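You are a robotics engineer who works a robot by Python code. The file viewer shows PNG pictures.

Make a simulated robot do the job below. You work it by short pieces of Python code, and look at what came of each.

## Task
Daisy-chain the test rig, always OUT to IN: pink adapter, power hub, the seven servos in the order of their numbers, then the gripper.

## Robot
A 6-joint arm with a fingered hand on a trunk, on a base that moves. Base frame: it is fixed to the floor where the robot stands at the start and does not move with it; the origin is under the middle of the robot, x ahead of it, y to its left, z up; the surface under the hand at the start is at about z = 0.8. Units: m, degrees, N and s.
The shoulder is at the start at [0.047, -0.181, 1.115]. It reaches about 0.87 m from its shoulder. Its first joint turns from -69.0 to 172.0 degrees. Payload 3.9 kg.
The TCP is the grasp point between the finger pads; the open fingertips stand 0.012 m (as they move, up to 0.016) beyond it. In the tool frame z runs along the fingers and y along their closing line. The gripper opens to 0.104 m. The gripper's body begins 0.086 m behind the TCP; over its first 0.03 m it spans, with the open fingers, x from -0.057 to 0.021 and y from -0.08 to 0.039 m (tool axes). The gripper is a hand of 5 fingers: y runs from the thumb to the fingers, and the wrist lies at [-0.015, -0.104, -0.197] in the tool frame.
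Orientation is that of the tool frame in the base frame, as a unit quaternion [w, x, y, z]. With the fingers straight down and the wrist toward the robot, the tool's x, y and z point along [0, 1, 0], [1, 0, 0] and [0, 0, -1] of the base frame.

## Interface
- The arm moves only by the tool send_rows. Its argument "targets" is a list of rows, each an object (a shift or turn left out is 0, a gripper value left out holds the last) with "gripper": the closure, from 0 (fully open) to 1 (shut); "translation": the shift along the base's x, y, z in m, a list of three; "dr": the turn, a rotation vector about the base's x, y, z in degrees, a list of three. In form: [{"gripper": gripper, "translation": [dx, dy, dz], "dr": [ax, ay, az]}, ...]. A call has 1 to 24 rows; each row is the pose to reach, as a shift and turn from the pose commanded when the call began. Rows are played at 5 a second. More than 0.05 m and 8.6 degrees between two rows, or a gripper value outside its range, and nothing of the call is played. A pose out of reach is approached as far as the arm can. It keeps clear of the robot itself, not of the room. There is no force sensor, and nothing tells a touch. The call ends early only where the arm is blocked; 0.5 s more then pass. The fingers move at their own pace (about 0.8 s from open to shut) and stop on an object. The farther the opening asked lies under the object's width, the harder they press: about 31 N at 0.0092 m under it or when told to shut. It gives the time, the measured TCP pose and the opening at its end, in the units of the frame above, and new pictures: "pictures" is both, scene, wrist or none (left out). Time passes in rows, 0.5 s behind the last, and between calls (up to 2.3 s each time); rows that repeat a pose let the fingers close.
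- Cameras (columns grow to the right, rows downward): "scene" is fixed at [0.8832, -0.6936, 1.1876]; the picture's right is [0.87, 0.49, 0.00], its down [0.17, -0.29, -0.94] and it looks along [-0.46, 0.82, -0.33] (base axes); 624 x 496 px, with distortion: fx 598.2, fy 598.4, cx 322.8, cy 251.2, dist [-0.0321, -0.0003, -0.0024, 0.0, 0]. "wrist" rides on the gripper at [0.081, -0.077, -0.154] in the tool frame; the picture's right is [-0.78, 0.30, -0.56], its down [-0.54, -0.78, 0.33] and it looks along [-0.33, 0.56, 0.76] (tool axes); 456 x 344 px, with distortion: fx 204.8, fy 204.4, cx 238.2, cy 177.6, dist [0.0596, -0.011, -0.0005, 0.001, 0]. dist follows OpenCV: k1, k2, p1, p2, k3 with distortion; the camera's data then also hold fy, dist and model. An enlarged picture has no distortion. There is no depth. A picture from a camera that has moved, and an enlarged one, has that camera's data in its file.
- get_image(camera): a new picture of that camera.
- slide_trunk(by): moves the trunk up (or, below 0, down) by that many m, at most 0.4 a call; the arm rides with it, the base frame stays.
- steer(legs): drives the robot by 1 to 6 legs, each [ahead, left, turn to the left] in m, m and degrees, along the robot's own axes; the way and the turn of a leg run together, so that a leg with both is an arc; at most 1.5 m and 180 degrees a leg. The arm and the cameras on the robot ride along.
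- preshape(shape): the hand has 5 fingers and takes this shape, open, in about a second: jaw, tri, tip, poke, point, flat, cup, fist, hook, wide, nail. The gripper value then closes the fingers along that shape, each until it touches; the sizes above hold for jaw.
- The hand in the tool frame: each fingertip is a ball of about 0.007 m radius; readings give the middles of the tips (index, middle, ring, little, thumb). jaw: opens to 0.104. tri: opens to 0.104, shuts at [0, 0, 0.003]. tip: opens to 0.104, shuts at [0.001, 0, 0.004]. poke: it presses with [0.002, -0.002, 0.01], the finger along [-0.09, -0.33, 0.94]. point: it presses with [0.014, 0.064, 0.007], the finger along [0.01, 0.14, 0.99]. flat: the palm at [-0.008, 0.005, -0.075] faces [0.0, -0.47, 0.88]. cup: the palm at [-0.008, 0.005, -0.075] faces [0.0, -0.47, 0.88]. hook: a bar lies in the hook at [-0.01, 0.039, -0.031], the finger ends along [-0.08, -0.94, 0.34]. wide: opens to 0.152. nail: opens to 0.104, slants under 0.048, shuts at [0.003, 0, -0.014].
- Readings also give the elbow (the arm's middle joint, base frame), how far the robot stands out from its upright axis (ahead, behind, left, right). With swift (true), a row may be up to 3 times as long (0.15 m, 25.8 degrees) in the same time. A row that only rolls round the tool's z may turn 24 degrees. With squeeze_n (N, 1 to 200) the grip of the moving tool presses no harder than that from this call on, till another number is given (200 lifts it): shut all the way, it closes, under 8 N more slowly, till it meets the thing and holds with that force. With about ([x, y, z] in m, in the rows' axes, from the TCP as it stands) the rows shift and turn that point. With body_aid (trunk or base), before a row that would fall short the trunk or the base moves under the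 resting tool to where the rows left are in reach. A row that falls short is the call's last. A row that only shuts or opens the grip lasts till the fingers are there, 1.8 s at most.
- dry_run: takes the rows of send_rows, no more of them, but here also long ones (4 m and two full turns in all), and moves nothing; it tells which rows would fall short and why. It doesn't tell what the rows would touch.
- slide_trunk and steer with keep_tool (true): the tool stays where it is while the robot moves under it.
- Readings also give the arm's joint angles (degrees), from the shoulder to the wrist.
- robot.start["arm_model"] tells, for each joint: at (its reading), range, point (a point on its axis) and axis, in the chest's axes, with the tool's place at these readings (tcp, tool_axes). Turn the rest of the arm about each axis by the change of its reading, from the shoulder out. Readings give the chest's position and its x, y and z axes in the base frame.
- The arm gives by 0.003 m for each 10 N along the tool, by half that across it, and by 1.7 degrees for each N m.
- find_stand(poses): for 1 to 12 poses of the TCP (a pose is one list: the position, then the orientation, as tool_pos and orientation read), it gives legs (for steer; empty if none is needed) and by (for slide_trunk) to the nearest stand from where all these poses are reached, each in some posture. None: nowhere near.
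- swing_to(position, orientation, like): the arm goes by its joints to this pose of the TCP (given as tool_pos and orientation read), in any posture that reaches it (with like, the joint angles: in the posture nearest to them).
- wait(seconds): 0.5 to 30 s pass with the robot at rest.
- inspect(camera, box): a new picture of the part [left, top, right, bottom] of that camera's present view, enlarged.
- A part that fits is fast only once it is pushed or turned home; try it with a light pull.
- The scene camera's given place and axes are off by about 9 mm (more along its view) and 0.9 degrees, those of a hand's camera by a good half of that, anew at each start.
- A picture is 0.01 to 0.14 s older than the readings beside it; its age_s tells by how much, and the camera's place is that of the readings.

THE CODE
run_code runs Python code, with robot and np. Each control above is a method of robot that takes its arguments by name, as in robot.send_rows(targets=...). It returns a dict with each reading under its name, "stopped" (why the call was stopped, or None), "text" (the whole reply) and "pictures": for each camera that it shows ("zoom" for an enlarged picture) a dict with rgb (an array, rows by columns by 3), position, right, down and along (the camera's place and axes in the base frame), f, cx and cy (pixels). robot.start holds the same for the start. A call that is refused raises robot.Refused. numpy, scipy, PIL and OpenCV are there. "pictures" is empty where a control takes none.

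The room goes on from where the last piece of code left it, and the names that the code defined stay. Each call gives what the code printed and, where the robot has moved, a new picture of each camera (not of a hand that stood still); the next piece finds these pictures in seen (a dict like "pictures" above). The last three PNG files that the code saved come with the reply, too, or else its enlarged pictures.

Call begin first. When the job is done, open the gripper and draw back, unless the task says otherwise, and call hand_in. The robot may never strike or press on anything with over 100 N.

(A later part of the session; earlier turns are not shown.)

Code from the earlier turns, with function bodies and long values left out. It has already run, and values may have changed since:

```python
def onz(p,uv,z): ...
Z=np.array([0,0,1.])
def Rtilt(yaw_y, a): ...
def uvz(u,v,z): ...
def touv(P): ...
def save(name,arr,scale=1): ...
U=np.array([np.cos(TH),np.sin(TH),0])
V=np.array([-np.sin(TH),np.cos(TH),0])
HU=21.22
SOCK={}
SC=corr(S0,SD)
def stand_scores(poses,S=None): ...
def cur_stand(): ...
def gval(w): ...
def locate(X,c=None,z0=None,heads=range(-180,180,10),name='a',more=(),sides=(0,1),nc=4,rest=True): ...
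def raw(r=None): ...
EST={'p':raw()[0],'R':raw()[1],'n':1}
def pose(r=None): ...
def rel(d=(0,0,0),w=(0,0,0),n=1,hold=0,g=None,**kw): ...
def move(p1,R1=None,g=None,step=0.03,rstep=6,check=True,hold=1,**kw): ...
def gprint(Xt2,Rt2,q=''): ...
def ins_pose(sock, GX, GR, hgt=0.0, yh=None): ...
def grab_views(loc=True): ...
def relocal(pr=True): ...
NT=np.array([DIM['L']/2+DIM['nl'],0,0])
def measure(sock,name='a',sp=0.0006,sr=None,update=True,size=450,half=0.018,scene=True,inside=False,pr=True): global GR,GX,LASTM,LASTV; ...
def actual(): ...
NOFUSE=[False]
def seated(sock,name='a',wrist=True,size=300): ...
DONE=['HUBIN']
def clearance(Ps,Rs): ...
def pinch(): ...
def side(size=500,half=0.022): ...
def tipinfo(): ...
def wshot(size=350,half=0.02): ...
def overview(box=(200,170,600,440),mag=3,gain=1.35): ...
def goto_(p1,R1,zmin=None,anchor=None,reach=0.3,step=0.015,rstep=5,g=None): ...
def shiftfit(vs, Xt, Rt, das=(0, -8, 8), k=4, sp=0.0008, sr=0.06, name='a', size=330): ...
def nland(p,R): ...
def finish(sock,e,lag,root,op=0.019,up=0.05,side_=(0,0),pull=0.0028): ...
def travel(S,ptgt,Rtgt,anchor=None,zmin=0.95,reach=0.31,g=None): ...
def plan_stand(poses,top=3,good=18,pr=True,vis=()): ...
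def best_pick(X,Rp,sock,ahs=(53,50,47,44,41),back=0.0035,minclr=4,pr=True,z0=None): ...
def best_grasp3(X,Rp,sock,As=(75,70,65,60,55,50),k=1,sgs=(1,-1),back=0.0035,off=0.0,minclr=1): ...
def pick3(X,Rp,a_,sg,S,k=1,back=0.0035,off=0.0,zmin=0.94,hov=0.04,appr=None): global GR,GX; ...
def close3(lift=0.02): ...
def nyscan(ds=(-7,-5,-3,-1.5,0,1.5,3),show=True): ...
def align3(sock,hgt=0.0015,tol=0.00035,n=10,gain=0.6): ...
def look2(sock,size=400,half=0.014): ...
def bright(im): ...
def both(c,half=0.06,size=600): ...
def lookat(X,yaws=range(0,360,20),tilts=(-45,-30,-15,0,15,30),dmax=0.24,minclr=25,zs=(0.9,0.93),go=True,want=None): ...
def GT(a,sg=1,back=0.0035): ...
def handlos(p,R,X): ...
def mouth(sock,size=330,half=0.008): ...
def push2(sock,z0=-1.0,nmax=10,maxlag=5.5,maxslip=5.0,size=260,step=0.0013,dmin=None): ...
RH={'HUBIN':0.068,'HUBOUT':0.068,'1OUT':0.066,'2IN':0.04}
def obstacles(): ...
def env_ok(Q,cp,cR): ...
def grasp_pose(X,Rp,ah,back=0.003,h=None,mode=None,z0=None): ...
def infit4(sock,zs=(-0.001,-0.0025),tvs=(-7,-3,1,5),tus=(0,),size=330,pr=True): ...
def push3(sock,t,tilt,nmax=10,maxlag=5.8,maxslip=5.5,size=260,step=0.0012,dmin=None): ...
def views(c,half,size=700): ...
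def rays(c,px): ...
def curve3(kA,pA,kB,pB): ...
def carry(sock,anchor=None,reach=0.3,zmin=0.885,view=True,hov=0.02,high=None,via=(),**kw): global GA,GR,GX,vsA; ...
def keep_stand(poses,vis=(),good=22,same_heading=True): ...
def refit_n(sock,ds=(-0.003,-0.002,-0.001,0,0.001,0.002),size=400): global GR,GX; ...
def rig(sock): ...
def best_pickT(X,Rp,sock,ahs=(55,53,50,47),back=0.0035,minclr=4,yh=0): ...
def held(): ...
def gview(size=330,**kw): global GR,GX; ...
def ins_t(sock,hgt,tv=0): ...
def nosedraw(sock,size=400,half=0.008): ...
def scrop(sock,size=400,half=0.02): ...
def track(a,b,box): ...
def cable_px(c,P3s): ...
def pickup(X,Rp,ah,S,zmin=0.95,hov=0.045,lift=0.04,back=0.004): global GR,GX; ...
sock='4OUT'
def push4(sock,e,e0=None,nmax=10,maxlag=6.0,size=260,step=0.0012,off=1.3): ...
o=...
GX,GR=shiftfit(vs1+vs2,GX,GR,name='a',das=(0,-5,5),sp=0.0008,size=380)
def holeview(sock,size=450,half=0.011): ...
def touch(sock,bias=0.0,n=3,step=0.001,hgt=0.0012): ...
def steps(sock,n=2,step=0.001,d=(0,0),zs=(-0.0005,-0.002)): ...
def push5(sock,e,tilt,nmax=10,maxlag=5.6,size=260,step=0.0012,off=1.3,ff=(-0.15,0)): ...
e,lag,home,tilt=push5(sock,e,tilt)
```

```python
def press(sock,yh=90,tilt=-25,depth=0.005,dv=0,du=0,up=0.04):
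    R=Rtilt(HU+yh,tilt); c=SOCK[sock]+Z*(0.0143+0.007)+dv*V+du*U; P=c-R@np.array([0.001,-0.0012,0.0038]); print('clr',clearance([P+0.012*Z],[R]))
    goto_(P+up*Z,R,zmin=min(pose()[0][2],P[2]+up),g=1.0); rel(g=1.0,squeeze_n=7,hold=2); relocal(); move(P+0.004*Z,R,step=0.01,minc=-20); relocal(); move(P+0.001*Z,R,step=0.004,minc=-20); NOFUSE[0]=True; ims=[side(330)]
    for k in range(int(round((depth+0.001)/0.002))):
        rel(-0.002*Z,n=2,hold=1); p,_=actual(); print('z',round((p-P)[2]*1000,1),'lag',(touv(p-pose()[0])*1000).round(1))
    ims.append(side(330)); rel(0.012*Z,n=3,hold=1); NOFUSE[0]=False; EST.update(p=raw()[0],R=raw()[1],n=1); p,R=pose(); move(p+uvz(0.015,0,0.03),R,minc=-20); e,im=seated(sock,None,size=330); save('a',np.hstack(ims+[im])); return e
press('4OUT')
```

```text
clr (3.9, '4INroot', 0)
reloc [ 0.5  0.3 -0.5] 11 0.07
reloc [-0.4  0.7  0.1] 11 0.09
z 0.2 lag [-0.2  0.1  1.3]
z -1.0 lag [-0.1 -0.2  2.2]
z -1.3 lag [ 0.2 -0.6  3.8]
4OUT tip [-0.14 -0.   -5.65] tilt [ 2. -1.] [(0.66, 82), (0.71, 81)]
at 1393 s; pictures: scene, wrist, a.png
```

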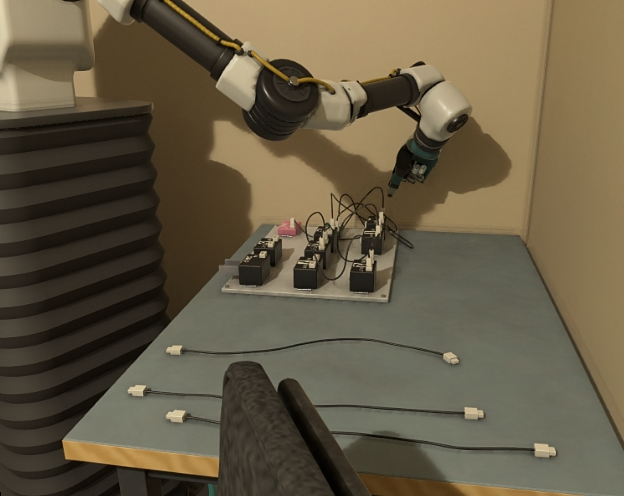

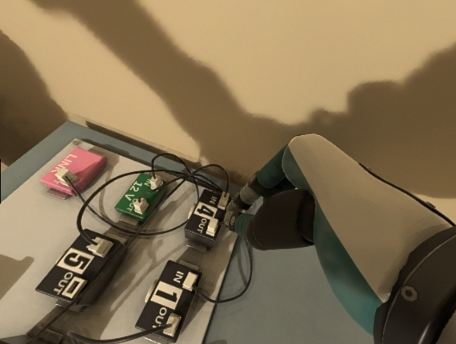

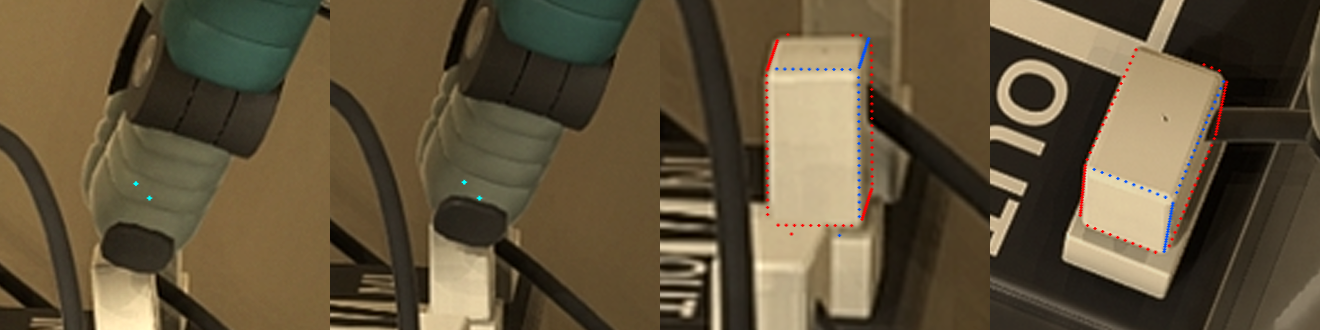

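```python
R0_=Rtilt(HU+0,0); P1,R1=uvz(0.46,-0.02,0.99),Rtilt(HU+50,-10)
S,sc,Qs=plan_stand([(P1,R1),(uvz(0.375,0.0,0.865),R0_),(uvz(0.41,0.0,0.97),R0_),(uvz(0.437,0.01,0.825),R0_)],3,good=18)
p,R=pose(); goto_(p+0.04*Z,R,g=gval(0.02)); travel(S,P1,R1,zmin=0.96); goto_(P1,R1,zmin=0.96); relocal(); kS,kW=views(uvz(0.41,0.0,0.865),0.12,750); save('a',np.hstack([bright(kS['rgb']),bright(kW['rgb'])]))
```

```text
feasible 1 current -99
   [-0.16 -0.36 75.    0.  ] 7 [[64, 15, 88, 21, -106, 10], [53, -6, 68, -35, -90, 50]]
   [-0.16  -0.265 35.     0.2  ] -1 [[66, -22, 24, 12, -59, -19], [0, 0, 0, 0, 0, 0]]
   [-0.16  -0.265 85.     0.   ] -3 [[16, 91, 115, 77, -63, 45], [0, 0, 0, 0, 0, 0]]
ride [0.66 0.18 1.25] -> [ 0.61 -0.28  0.97]
stand [-0.156 -0.367 75.6    0.   ]
reloc [ 0.7  0.7 -1.5] 12 0.15
at 1410 s; pictures: scene, wrist, a.png
```

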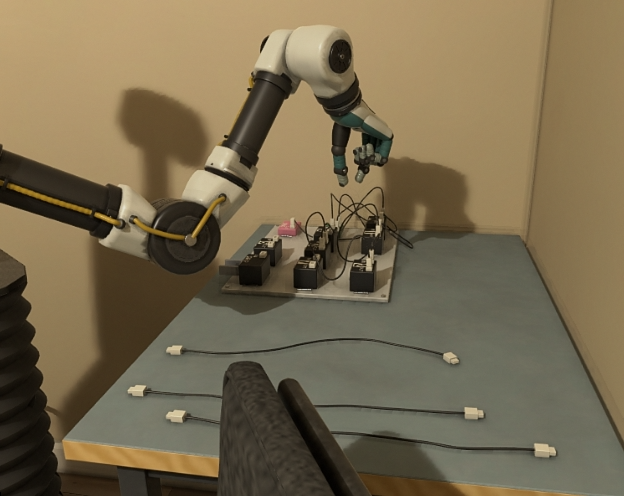

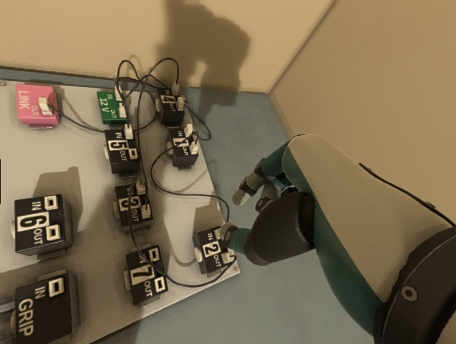

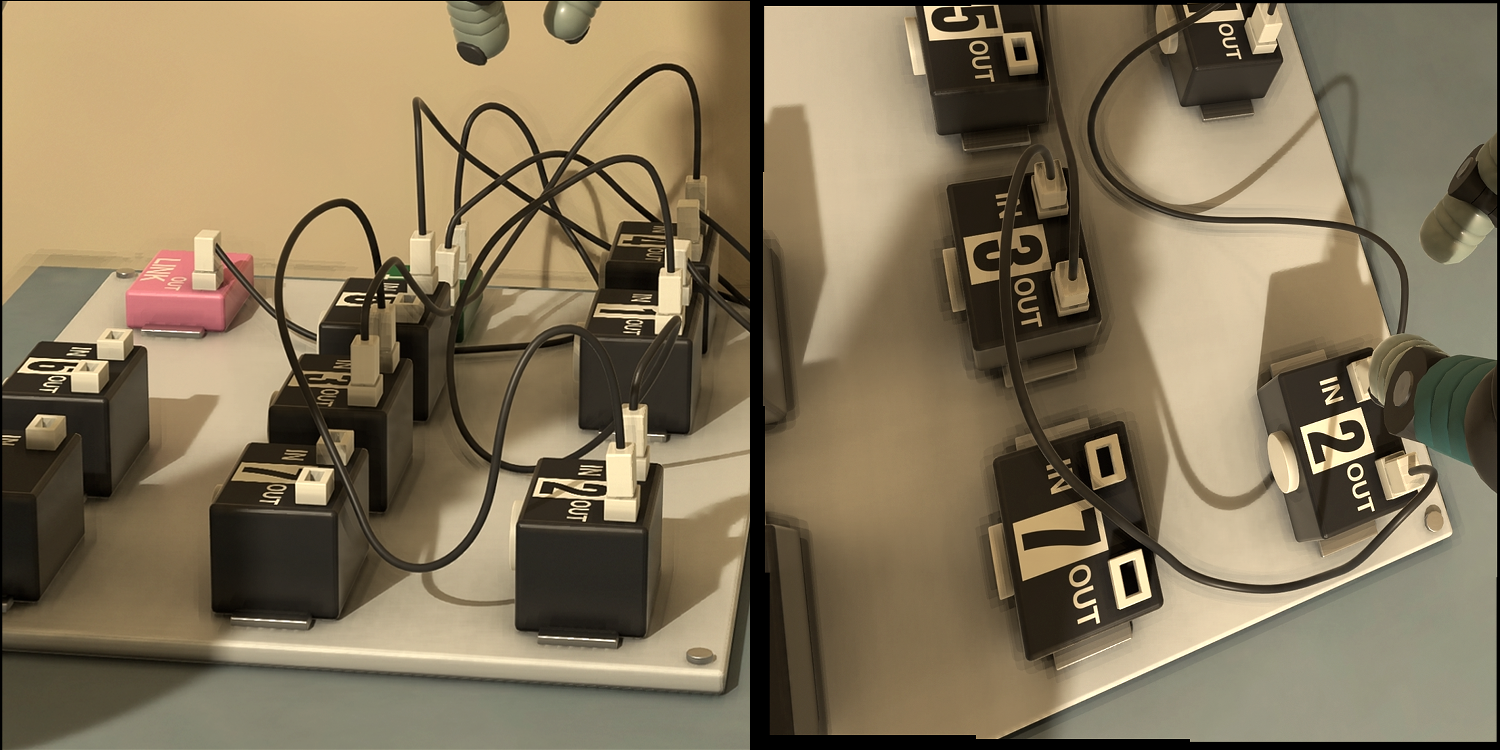

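```python
pB=np.array([(1052,170),(1040,148),(1022,165),(1010,220),(1005,290),(1010,360),(1030,425),(1070,480),(1125,525),(1180,565),(1250,587),(1320,584),(1380,545),(1430,485)])-[750,0]
C=curve3(kS,[(365,217),(345,202),(315,212),(290,240),(279,285),(285,335),(305,395),(330,452),(355,510),(385,556),(420,569),(460,552),(490,490),(500,420),(520,365),(560,329)],kW,pB); print(C.round(3))
for yh,tl in ((30,0),(40,-10),(30,-15)):
    R=Rtilt(HU+yh,tl); L=[(uvz(0.385,0.0,0.875),R),(uvz(0.41,0.0,0.955),R),(uvz(0.437,0.01,0.825),R)]; print(yh,tl,[clearance([a],[b]) for a,b in L]); plan_stand(L,1,good=18)
save('a',kW['rgb'][::8,::8])
```

```text
[[ 0.396  0.067  0.898  0.036]
 [ 0.39   0.06   0.905  0.037]
 [ 0.401 -0.053  0.933  0.126]
 [ 0.39  -0.036  0.919  0.036]
 [ 0.379  0.001  0.893  0.023]
 [ 0.379  0.009  0.874  0.016]
 [ 0.393 -0.033  0.868  0.015]
 [ 0.403 -0.045  0.854  0.066]
 [ 0.413 -0.055  0.839  0.019]
 [ 0.396  0.107  0.761  0.136]
 [ 0.436 -0.074  0.829  0.183]
 [ 0.449 -0.079  0.837  0.015]
 [ 0.458 -0.081  0.858  0.277]
 [ 0.46  -0.077  0.879  0.217]
 [ 0.465 -0.074  0.895  0.327]
 [ 0.476 -0.066  0.904  0.341]]
30 0 [(13.0, '3OUTroot', 1), (70.1, '3OUTroot', 0), (-0.8, '7', 4)]
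feasible 30 current -99
   [-0.16 -0.36 95.    0.2 ] 32 [[15, 18, 84, -7, -72, 44], [22, 20, 64, -6, -57, 43]]
40 -10 [(11.8, '3OUTroot', 0), (69.5, '3OUTroot', 0), (-1.7, '2INroot', 19)]
feasible 47 current -99
   [-0.16 -0.36 95.    0.1 ] 19 [[12, 35, 105, 19, -78, 45], [16, 34, 89, 21, -67, 38]]
30 -15 [(16.0, '3OUTroot', 0), (71.5, '3OUTroot', 0), (-6.9, '2', 12)]
feasible 44 current -99
   [-0.16 -0.36 95.    0.1 ] 18 [[10, 34, 106, 15, -78, 57], [14, 34, 90, 17, -66, 51]]
at 1410 s; pictures: a.png
```

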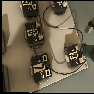

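```python
C=curve3(kW,np.array([(1010,360),(1020,398),(1030,425),(1050,455),(1070,480)])-[750,0],kS,[(290,240),(281,265),(279,285),(280,310),(285,335),(294,365),(305,395),(330,452)]); print(C.round(3))
Pc=uvz(*C[2,:3]); R=Rtilt(HU+25,0); P=Pc+0.0015*Z; P2=uvz(0.405,-0.005,0.95); P3=uvz(0.443,0.012,0.93); P4=uvz(0.44,0.018,0.826); P5=P4+0.012*Z
L=[(x,R) for x in (P,P2,P3,P4,P5)]; print([clearance([a],[b]) for a,b in L]); S,sc,Qs=plan_stand(L,1,good=18)
travel(S,P+0.07*Z,R,g=gval(0.02),zmin=0.96); goto_(P+0.07*Z,R,zmin=0.94,g=gval(0.02)); relocal(); move(P,R,step=0.012); a=wshot(400); rel(g=1.0,squeeze_n=3); rel(hold=2); print(tipinfo()); b=wshot(400)
move(P2,R,step=0.01); c_=overview((270,170,410,310),2.86)[:400]; move(P3,R,step=0.01); save('a',np.hstack([a,b,c_,overview((270,170,410,310),2.86)[:400]]))
```

```text
[[ 0.379  0.012  0.872  0.009]
 [ 0.379 -0.002  0.886  0.491]
 [ 0.38  -0.01   0.888  0.994]
 [ 0.383 -0.021  0.9    0.003]
 [ 0.386 -0.029  0.91   0.005]]
[(25.4, '3OUTroot', 0), (66.5, '3OUTroot', 0), (50.3, '3OUTroot', 4), (6.1, '2', 12), (9.7, '3', 4)]
feasible 32 current -99
   [-0.16 -0.36 95.    0.2 ] 30 [[14, 18, 88, -10, -77, 48], [24, 19, 62, -9, -60, 47]]
ride [ 0.46 -0.08  0.97] -> [0.32 0.09 1.25]
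stand [-0.157 -0.358 94.4    0.198]
reloc [1.2 0.2 0.3] 16 0.16
idx [1.4, 4.9, 5.1] th [0.6, -4.1, 4.2] d 9.1 w 0.0
at 1428 s; pictures: scene, wrist
```

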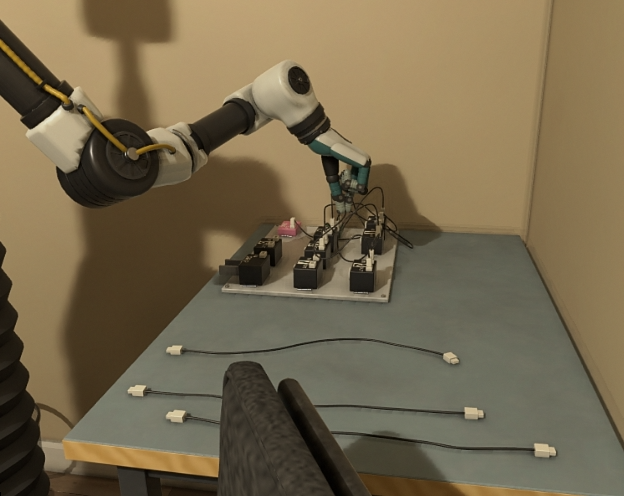

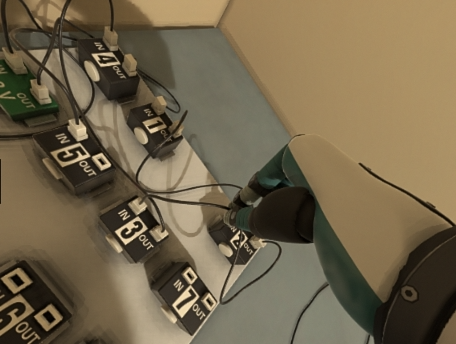

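```python
move(P4+0.03*Z,R,step=0.012); relocal(); move(P4,R,step=0.01); a=overview((270,170,410,310),4)[:560,:560]; robot.wait(seconds=1.0); move(P5,R,step=0.01); rel(g=gval(0.04),hold=2,squeeze_n=7); move(P5+0.035*Z,R,step=0.01); save('a',np.hstack([a,overview((270,170,410,310),4)[:560,:560]]))
```

```text
reloc [ 1.  -1.3 -0.1] 11 0.22
at 1436 s; pictures: scene, wrist, a.png
```

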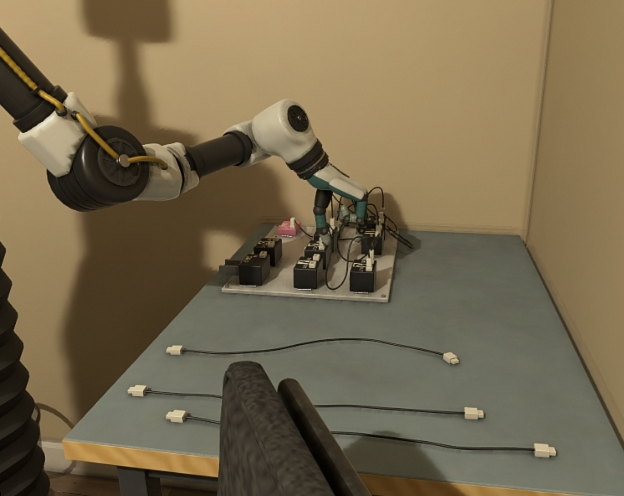

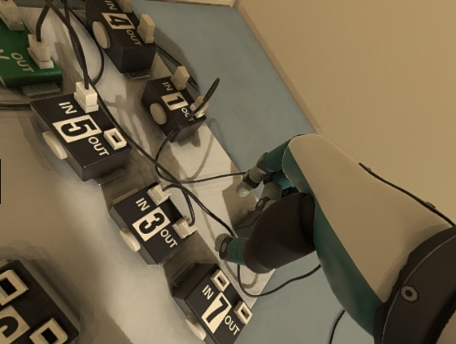

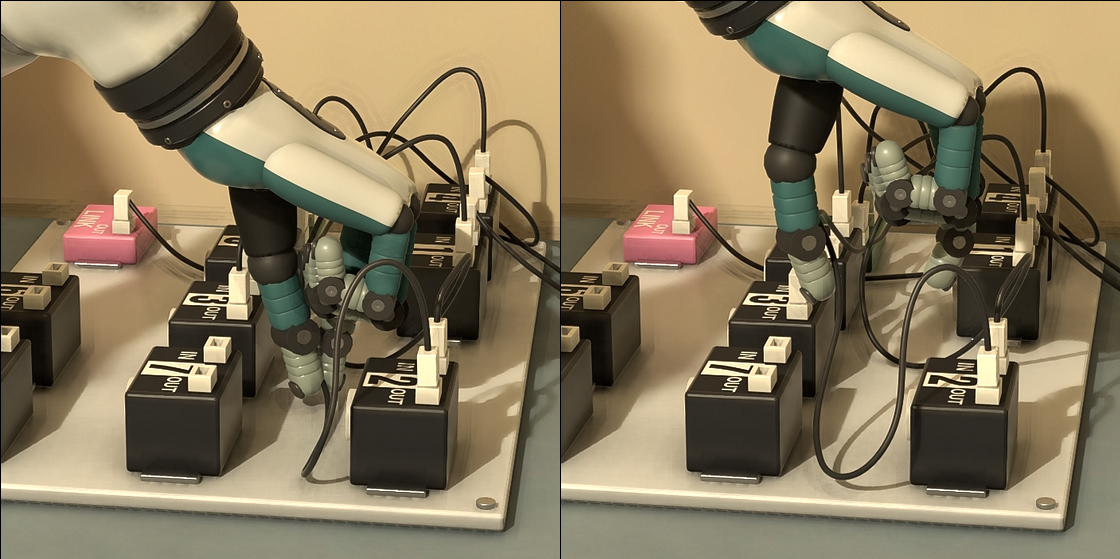

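```python
move(P5+0.11*Z,R,step=0.015); rel(g=gval(0.02)); save('b',overview((210,170,430,310),4.5))
sock='5OUT'; c=onz(SC,[(450.5,357.5)],0.8045)[0]; X,Rp=locate(c,heads=range(-80,0,10),sides=(0,))
RH['3IN']=0.05; ah,S=best_pick(X,Rp,sock,ahs=(54,52))
if ah is None: ah,S=best_pick(X,Rp,None,ahs=(54,52))
```

```text
plug [ 0.6204 -0.2632  0.8047] head -56.1 up [ 0.   -0.03  1.  ] score 1.17 iou 0.9 next [(1.13, 0, -56), (1.12, 0, -56), (1.1, 0, -56)]
54 (17.6, 'table', 31) [-0.08  -0.265 95.     0.2  ] 19 [[-18, 38, 73, -29, -63, 46], [37, 31, 44, 76, -77, -34]]
at 1439 s; pictures: scene, wrist, b.png, a.png
```

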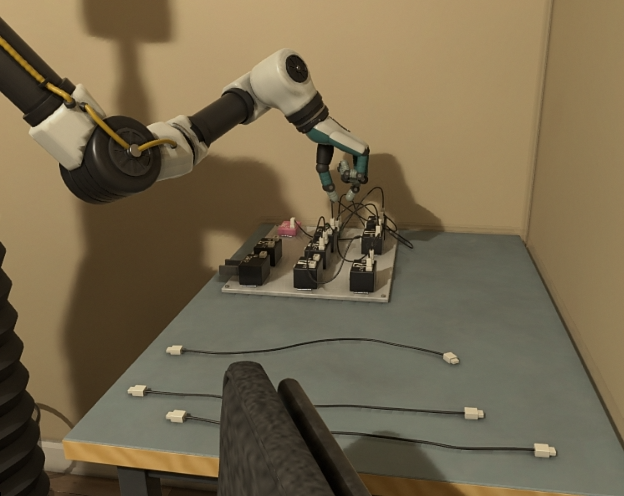

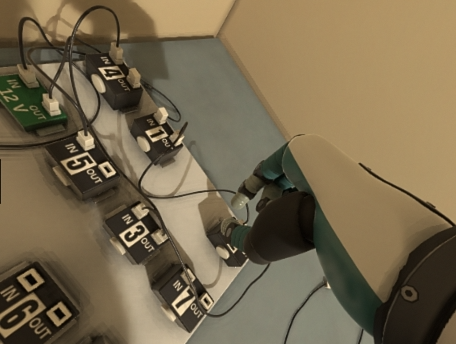

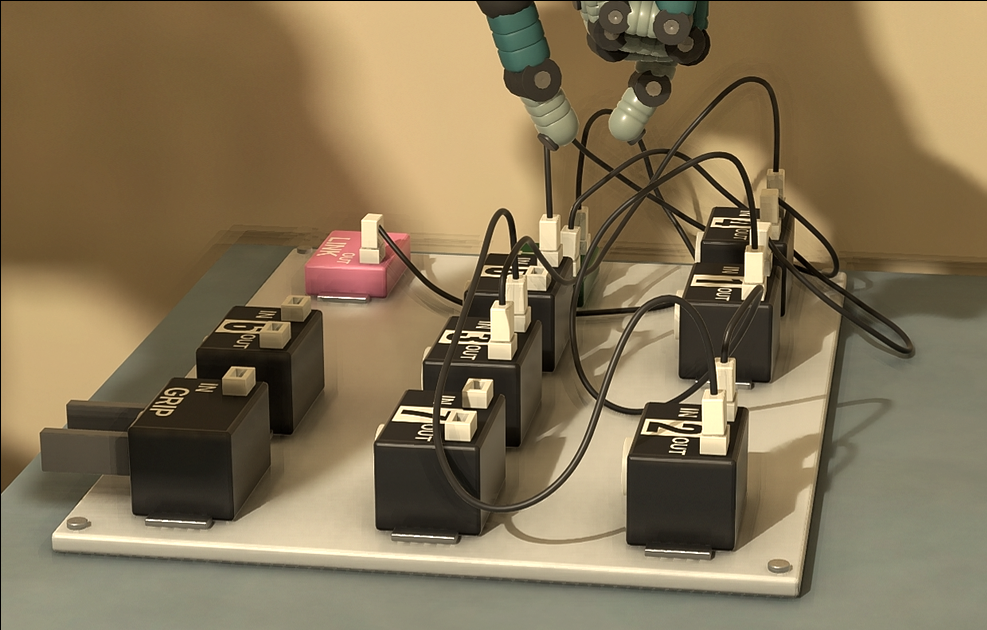

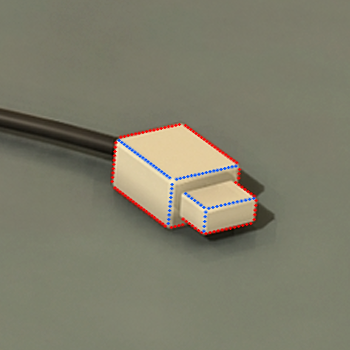

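```python
print(pickup(X,Rp,ah,S,zmin=0.96))
```

```text
clr (17.6, 'table', 31)
ride [ 0.48 -0.12  0.96] -> [ 0.56 -0.02  0.96]
stand [-0.079 -0.272 94.5    0.198]
hand corr [ 0.1 -0.4  0.6] [(65, 69)]
hand corr [ 0.1 -0.6  0.9] [(67, 72)]
hand corr [ 0.3 -0.2  1.1] [(66, 70)]
final off [0.8 0.2 1.3]
PC in plug [-3.6  1.7  2.8]
idx [0.6, 11.8, 4.8] th [0.3, -10.5, 2.8] d 22.4 w 3.1
idx [0.6, 11.1, 4.4] th [-0.2, -11.2, 3.1] d 22.4 w 2.7
in hand [ 1.2 -1.2  8.4] W a 54.1 n.y -0.1 roll 0.0 pinch in plug [-3.6  1.2  3.2] 
idx [0.6, 11.1, 4.4] th [-0.2, -11.2, 3.1] d 22.4 w 2.7
True
at 1453 s; pictures: scene, wrist, a.png
```

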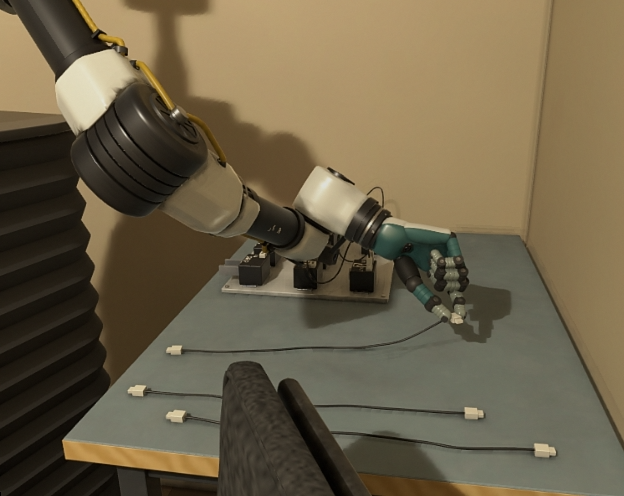

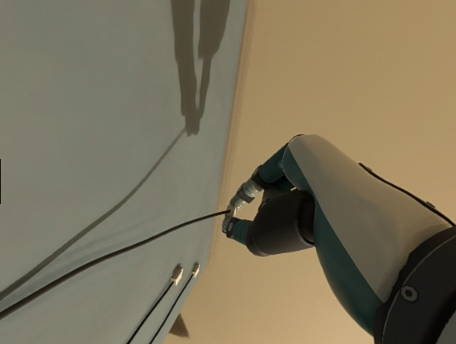

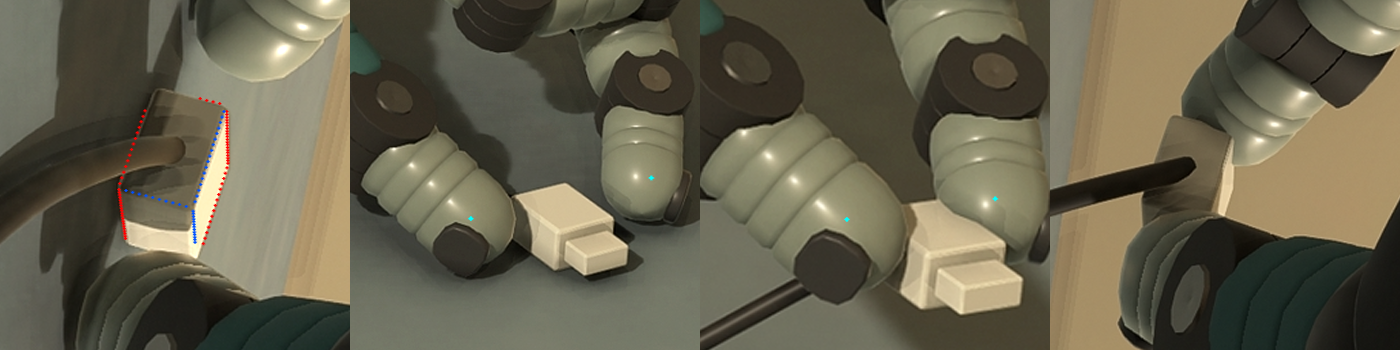

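```python
W=[(uvz(0.53,-0.17,0.90),Rtilt(HU+35,25)),(uvz(0.47,-0.125,0.915),Rtilt(HU+30,0)),(uvz(0.45,-0.12,0.92),Rtilt(HU+85,-20)),(uvz(0.36,-0.05,0.95),Rtilt(HU+85,-20)),(uvz(0.355,0.11,0.94),Rtilt(HU+90,-25)),ins_pose(sock,GX,GR,0.04)]
print([round(stand_scores([w],cur_stand()[None])[0][0]) for w in W],[clearance([a],[b])[0] for a,b in W],[nland(*w) for w in W])
try: keep_stand(W[:3],good=16)
except RuntimeError as ex: print(ex)
goto_(*W[0],zmin=0.86); goto_(*W[1],zmin=0.89); vs1=grab_views(); goto_(*W[2],zmin=0.9); vs2=grab_views(); print(tipinfo()); GX,GR=shiftfit(vs1+vs2,GX,GR,name='a',das=(0,-6,6),sp=0.0008,size=380)
```

```text
[6, -99, -99, -99, 32, 33] [87.9, 52.6, 51.2, 87.3, 45.1, 7.6] [3, 11, 10, 14, 11, 17]
[-0.16 -0.36 95.    0.2 ] 18 cur -99
stand [-0.16  -0.357 94.3    0.198]
reloc failed 0
reloc [ 0.5 -0.4  0.4] 10 0.17
reloc [ 0.6  0.9 -0. ] 8 0.14
idx [0.6, 11.1, 4.4] th [-0.2, -10.5, 4.1] d 21.6 w 2.0
in hand [ 1.  -1.   8.6] W a 54.9 n.y 1.1 roll 3.8 pinch in plug [-4.   0.9  3.2] [(0.66, 90), (0.64, 39), (0.55, 38), (0.63, 39)]
in hand [ 0.9 -1.1  8.6] W a 54.7 n.y 1.1 roll 4.0 pinch in plug [-4.   0.9  3.2] [(0.67, 89), (0.63, 39), (0.57, 37), (0.64, 39)]
at 1464 s; pictures: scene, wrist, a.png
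```

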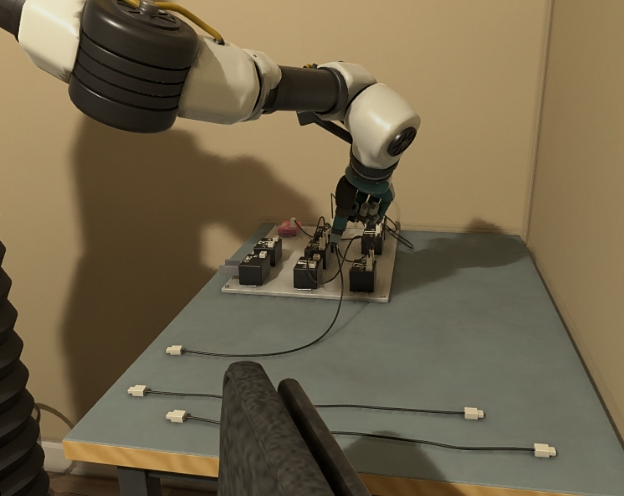

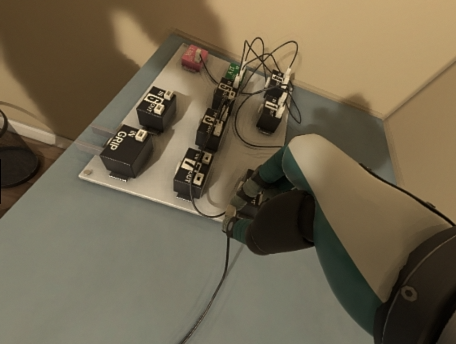

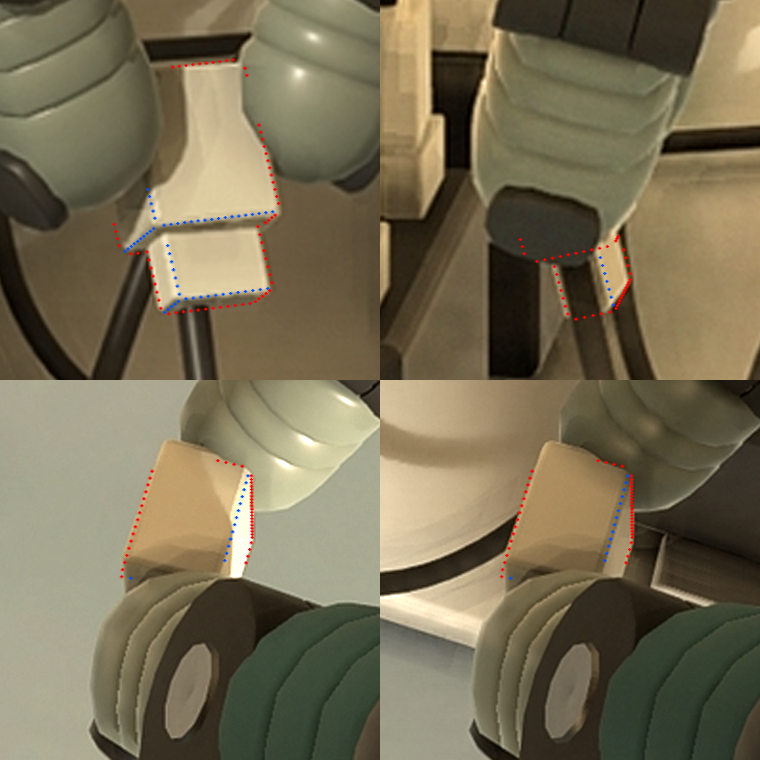

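```python
W=[(uvz(0.36,-0.05,0.95),Rtilt(HU+85,-15)),(uvz(0.35,0.05,0.94),Rtilt(HU+90,-15)),(uvz(0.35,0.125,0.90),Rtilt(HU+90,-20)),ins_pose(sock,GX,GR,0.03)]
print([round(stand_scores([w],cur_stand()[None])[0][0]) for w in W],[clearance([a],[b])[0] for a,b in W])
goto_(*W[0],zmin=0.91); goto_(*W[1],zmin=0.92); keep_stand(W[2:]+[ins_pose(sock,GX,GR,-0.006)],vis=(2,),good=20); goto_(*W[2],zmin=0.89); a=overview((200,150,400,370),2.7)
goto_(*W[3],zmin=0.88); relocal(); print(tipinfo()); save('a',a); save('b',both(SOCK[sock]+0.02*Z-0.01*U,0.05,600))
```

```text
[19, 36, 12, -99] [88.8, 52.8, 16.6, 4.9]
[-0.08 -0.36 95.    0.1 ] 25 cur -99
stand [-0.081 -0.36  94.5    0.1  ]
reloc [0.4 0.6 0.2] 9 0.18
reloc [-0.1  0.6 -0.6] 6 0.14
idx [1.0, 10.2, 5.3] th [-0.2, -10.5, 4.1] d 20.8 w 0.3
at 1475 s; pictures: scene, wrist, a.png, b.png
```

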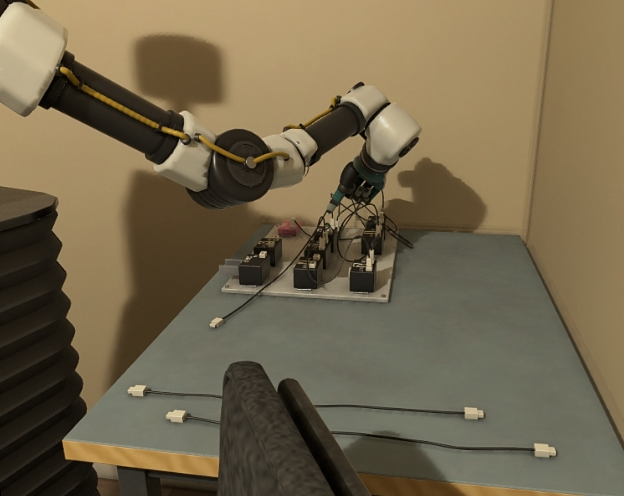

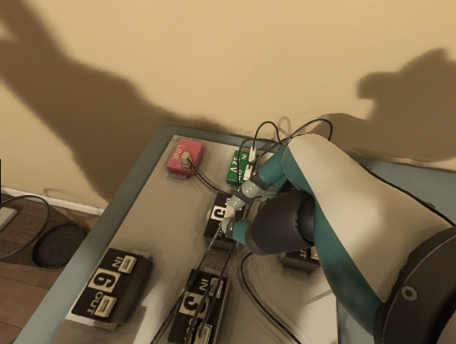

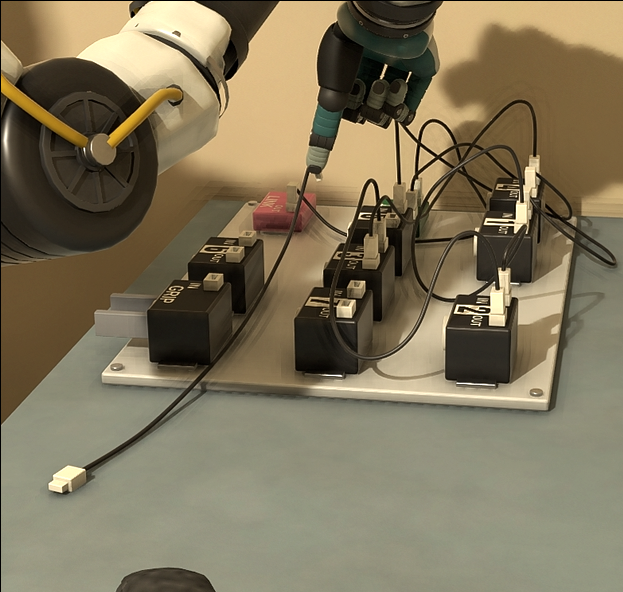

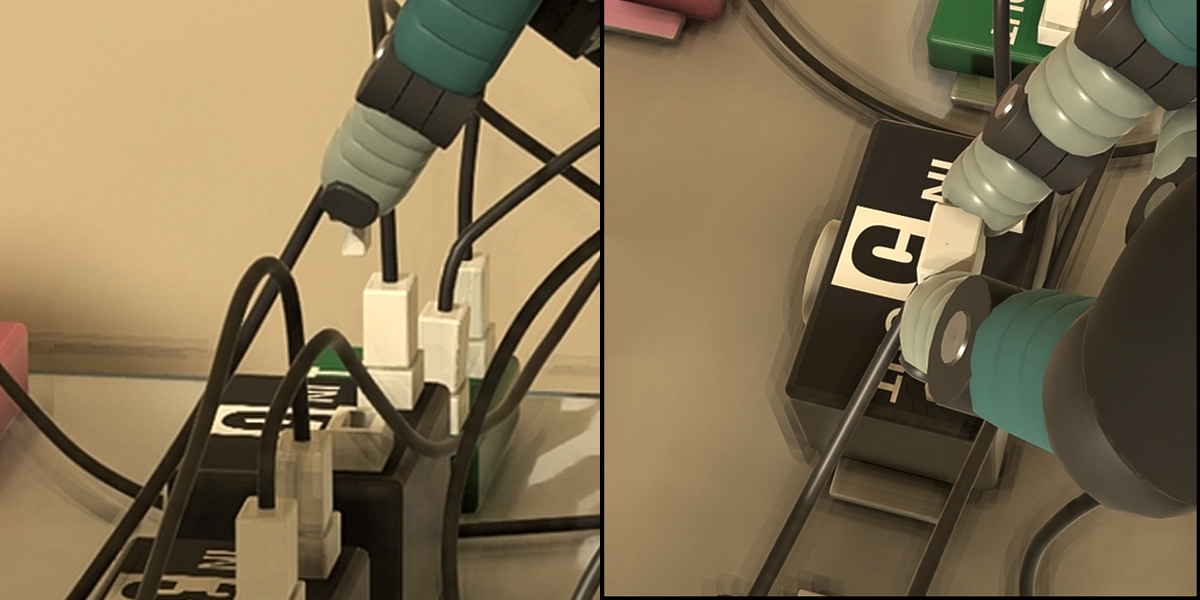

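```python
move(*ins_pose(sock,GX,GR,0.022),step=0.005); measure(sock,sp=0.0005,sr=(0.04,0.06,0.008),size=400,half=0.016,name=None); gprint(GX,GR); m1=LASTM
move(*ins_pose(sock,GX,GR,0.008),step=0.005,minc=-9); relocal(); move(*ins_pose(sock,GX,GR,0.003),step=0.004,rstep=3,minc=-9); relocal(); print(tipinfo()); save('a',np.hstack([m1,nosedraw(sock),side(400)]))
```

```text
tip-sock [-0.89 -0.34 21.8 ] tilt [-0.3  0.2] yaw 0.4 [(0.6, 39), (0.72, 36)] loc 7 | vs rigid [-0.6 -0.7 -0.1] tips d 20.8 roll 4.6 ny -1.9
in hand [ 1.2 -1.8  9. ] W a 55.1 n.y 1.1 roll 4.5 pinch in plug [-4.1  1.6  3.7] 
reloc [0.1 0.  0.2] 7 0.15
reloc [ 0.1 -0.1 -0. ] 7 0.09
idx [1.0, 10.2, 5.3] th [-0.2, -10.5, 4.1] d 20.8 w 0.3
tip [0.41 0.05 3.37] lag [-0.   0.  -0.1]
at 1479 s; pictures: scene, wrist, a.png
```

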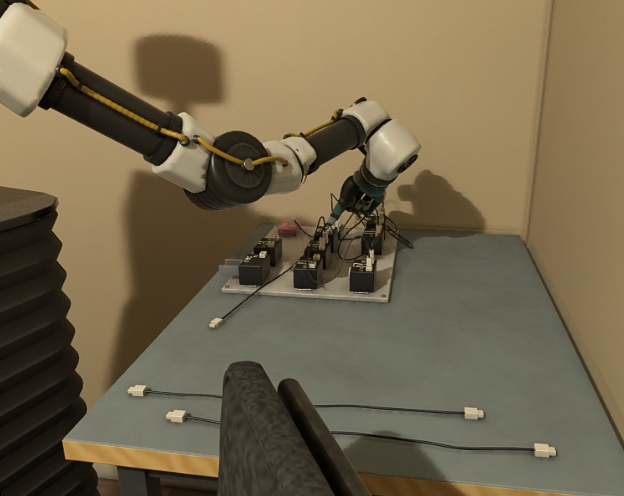

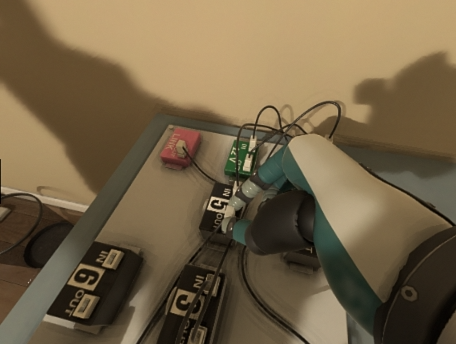

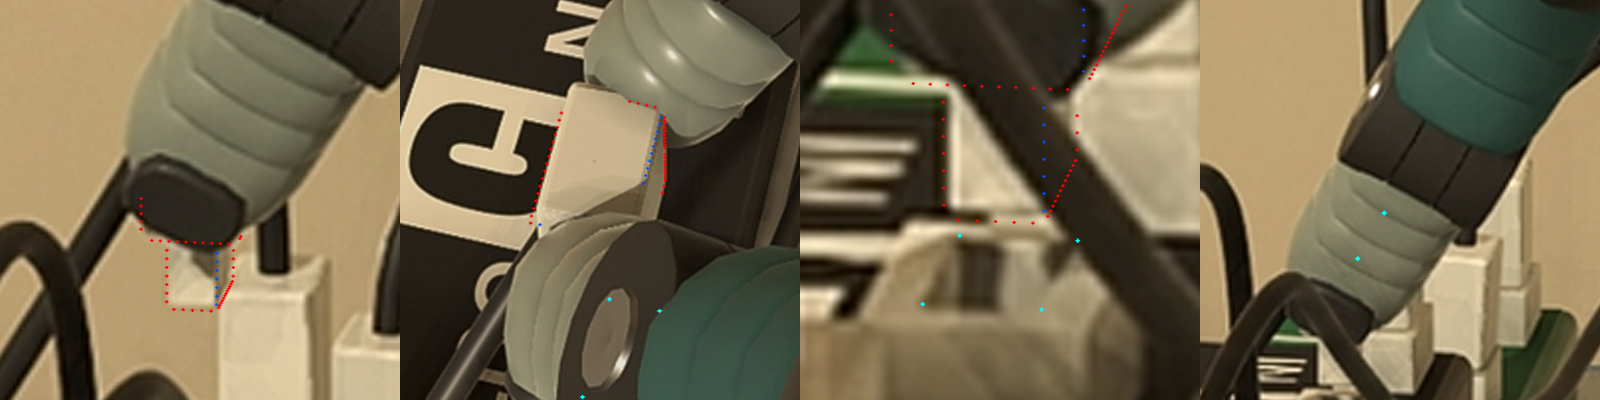

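```python
e,lag,t=touch(sock,-0.0002)
```

```text
[0.41 0.25 3.37]; [ 0.22 -0.13  2.25]; [-0.07 -0.44  1.25]; [0.29 0.23 1.08]; 
rigid [-0.  -0.1  0.5] lag [-0.2 -0.   0.4] d 20.8 | fit [-0.1  0.1  0.5] tilt [-0.  1.] yaw 0 [0.58, 0.76] 
rigid [-0.4  0.3 -0.4] lag [-0.6  0.4  0.6] d 20.8 | fit [-0.1  0.2 -1. ] tilt [ 1. -0.] yaw 1 [0.61, 0.76] 
rigid [ 0.1 -0.4 -0.8] lag [-0.3 -0.1  1.1] d 20.8 | fit [-0.1 -0.2  0.1] tilt [-1.  1.] yaw 0 [0.57, 0.73] 
rigid [-0.  -0.  -1.9] lag [-0.4  0.2  1.1] d 23.1 | fit [-0.1  0.1 -2.2] tilt [-1.  1.] yaw -1 [0.59, 0.75]
at 1484 s; pictures: scene, wrist, a.png
```

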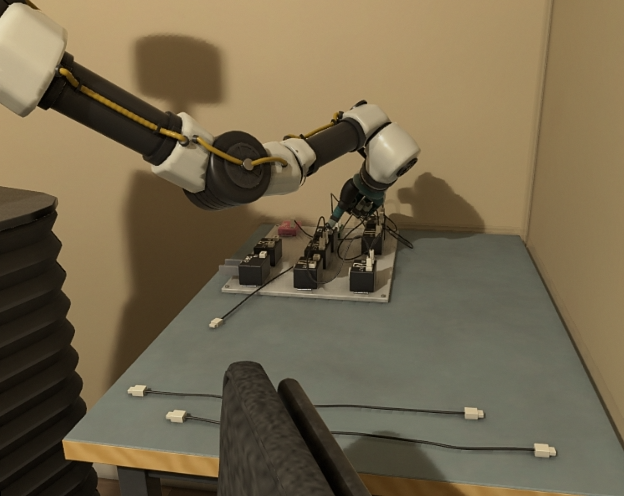

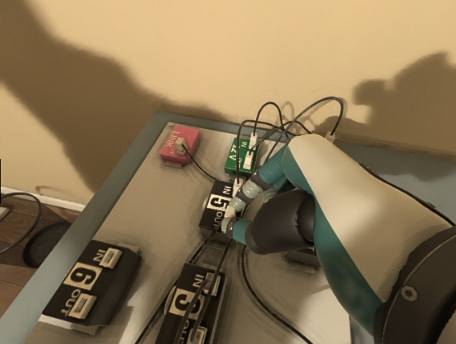

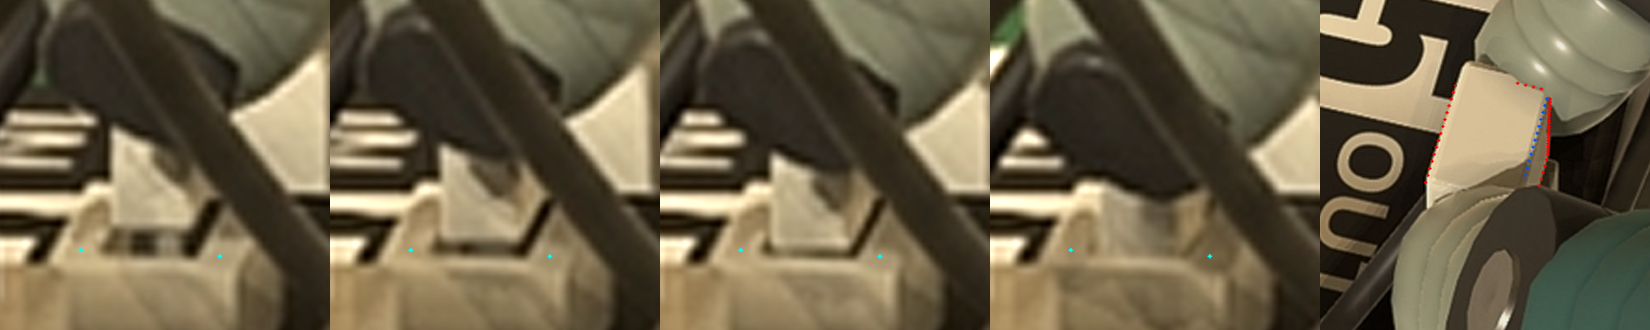

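```python
e,lag,home,tilt=push5(sock,e,np.array([0,0]))
```

```text
rigid [ 0.1 -0.2 -2.1] lag [-0.1  0.   2. ] d 23.1 | fit [-0.  -0.1 -1.9] tilt [-2.  1.] yaw -0 [0.51, 0.73] 
rigid [ 0.1  0.4 -2.6] lag [0.3 0.5 2.7] d 23.1 | fit [ 0.1 -0.1 -0.6] tilt [-2. -3.] yaw 0 [0.54, 0.67] 
rigid [-0.4  0.1 -3.3] lag [0.2 0.6 3.3] d 23.1 | fit [-0.  -0.  -2.5] tilt [-0.  1.] yaw -1 [0.56, 0.71] 
rigid [ 0.1 -0.  -4. ] lag [0.8 0.4 3.7] d 23.1 | fit [-0.  -0.1 -2. ] tilt [-2. -2.] yaw 0 [0.51, 0.67] 
rigid [-0.8 -0.1 -4.1] lag [0.4 0.7 4.8] d 23.1 | fit [ 0.1  0.  -1.9] tilt [ 1. -2.] yaw -0 [0.59, 0.62] 
rigid [-0.6 -0.5 -4.9] lag [0.7 0.5 5.2] d 23.1 | fit [ 0.  -0.2 -3.1] tilt [ 0. -2.] yaw -0 [0.5, 0.65] 
rigid [-1.2 -0.4 -4.9] lag [0.2 0.9 6.4] d 23.1 | fit [ 0.4  0.1 -2.1] tilt [3. 4.] yaw -1 [0.45, 0.69] 
click False home 0
at 1489 s; pictures: scene, wrist, a.png
```

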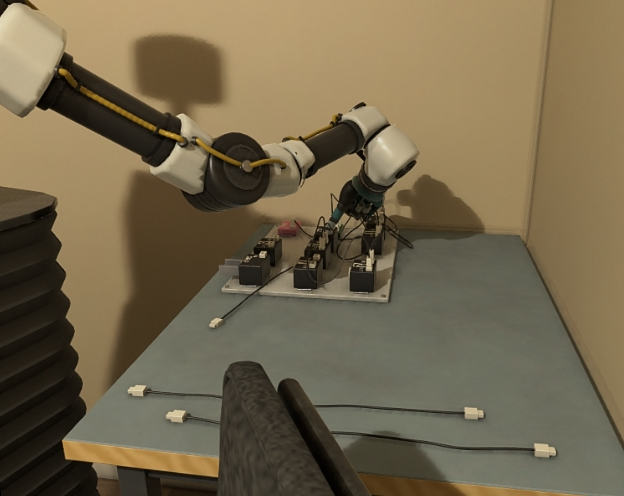

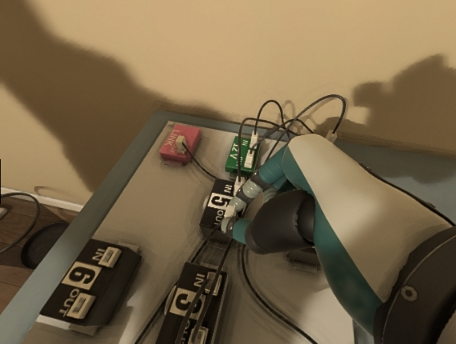

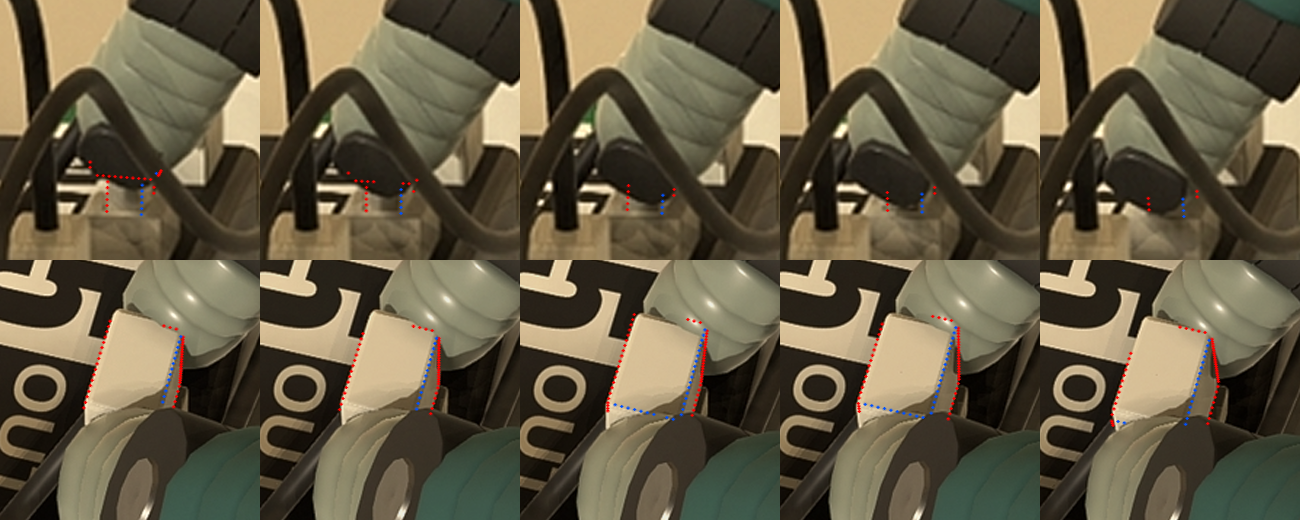

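```python
rel(uvz(0.0006,0.0003,0),n=2,hold=3); o=infit4(sock,zs=(-0.002,-0.0035,-0.0055),tvs=(-3,0,3),pr=2); save('a',np.hstack([o[0],overview((300,170,400,280),6)[:660]]))
```

```text
rigid [-1.  -0.3 -7.4] lag [-0.2  0.6  4. ] d 23.1 | fit [ 0.2 -0.3 -5.5] tilt [2. 2.] yaw -0 [0.25, 0.7] [(17, 2, np.float64(-5.5)), (17, -1, np.float64(-5.8)), (16, 2, np.float64(-3.8))]
Traceback (most recent call last):
  File "code355", line 1, in <module>
    rel(uvz(0.0006,0.0003,0),n=2,hold=3); o=infit4(sock,zs=(-0.002,-0.0035,-0.0055),tvs=(-3,0,3),pr=2); save('a',np.hstack([o[0],overview((300,170,400,280),6)[:660]]))
                                                                                                                 ~~~~~~~~~^^^^^^^^^^^^^^^^^^^^^^^^^^^^^^^^^^^^^^^^^^^^
ValueError: all the input array dimensions except for the concatenation axis must match exactly, but along dimension 0, the array at index 0 has size 660 and the array at index 1 has size 657
at 1490 s; pictures: scene, wrist, 7317_zoom.png, 7318_zoom.png, 7319_zoom.png
```

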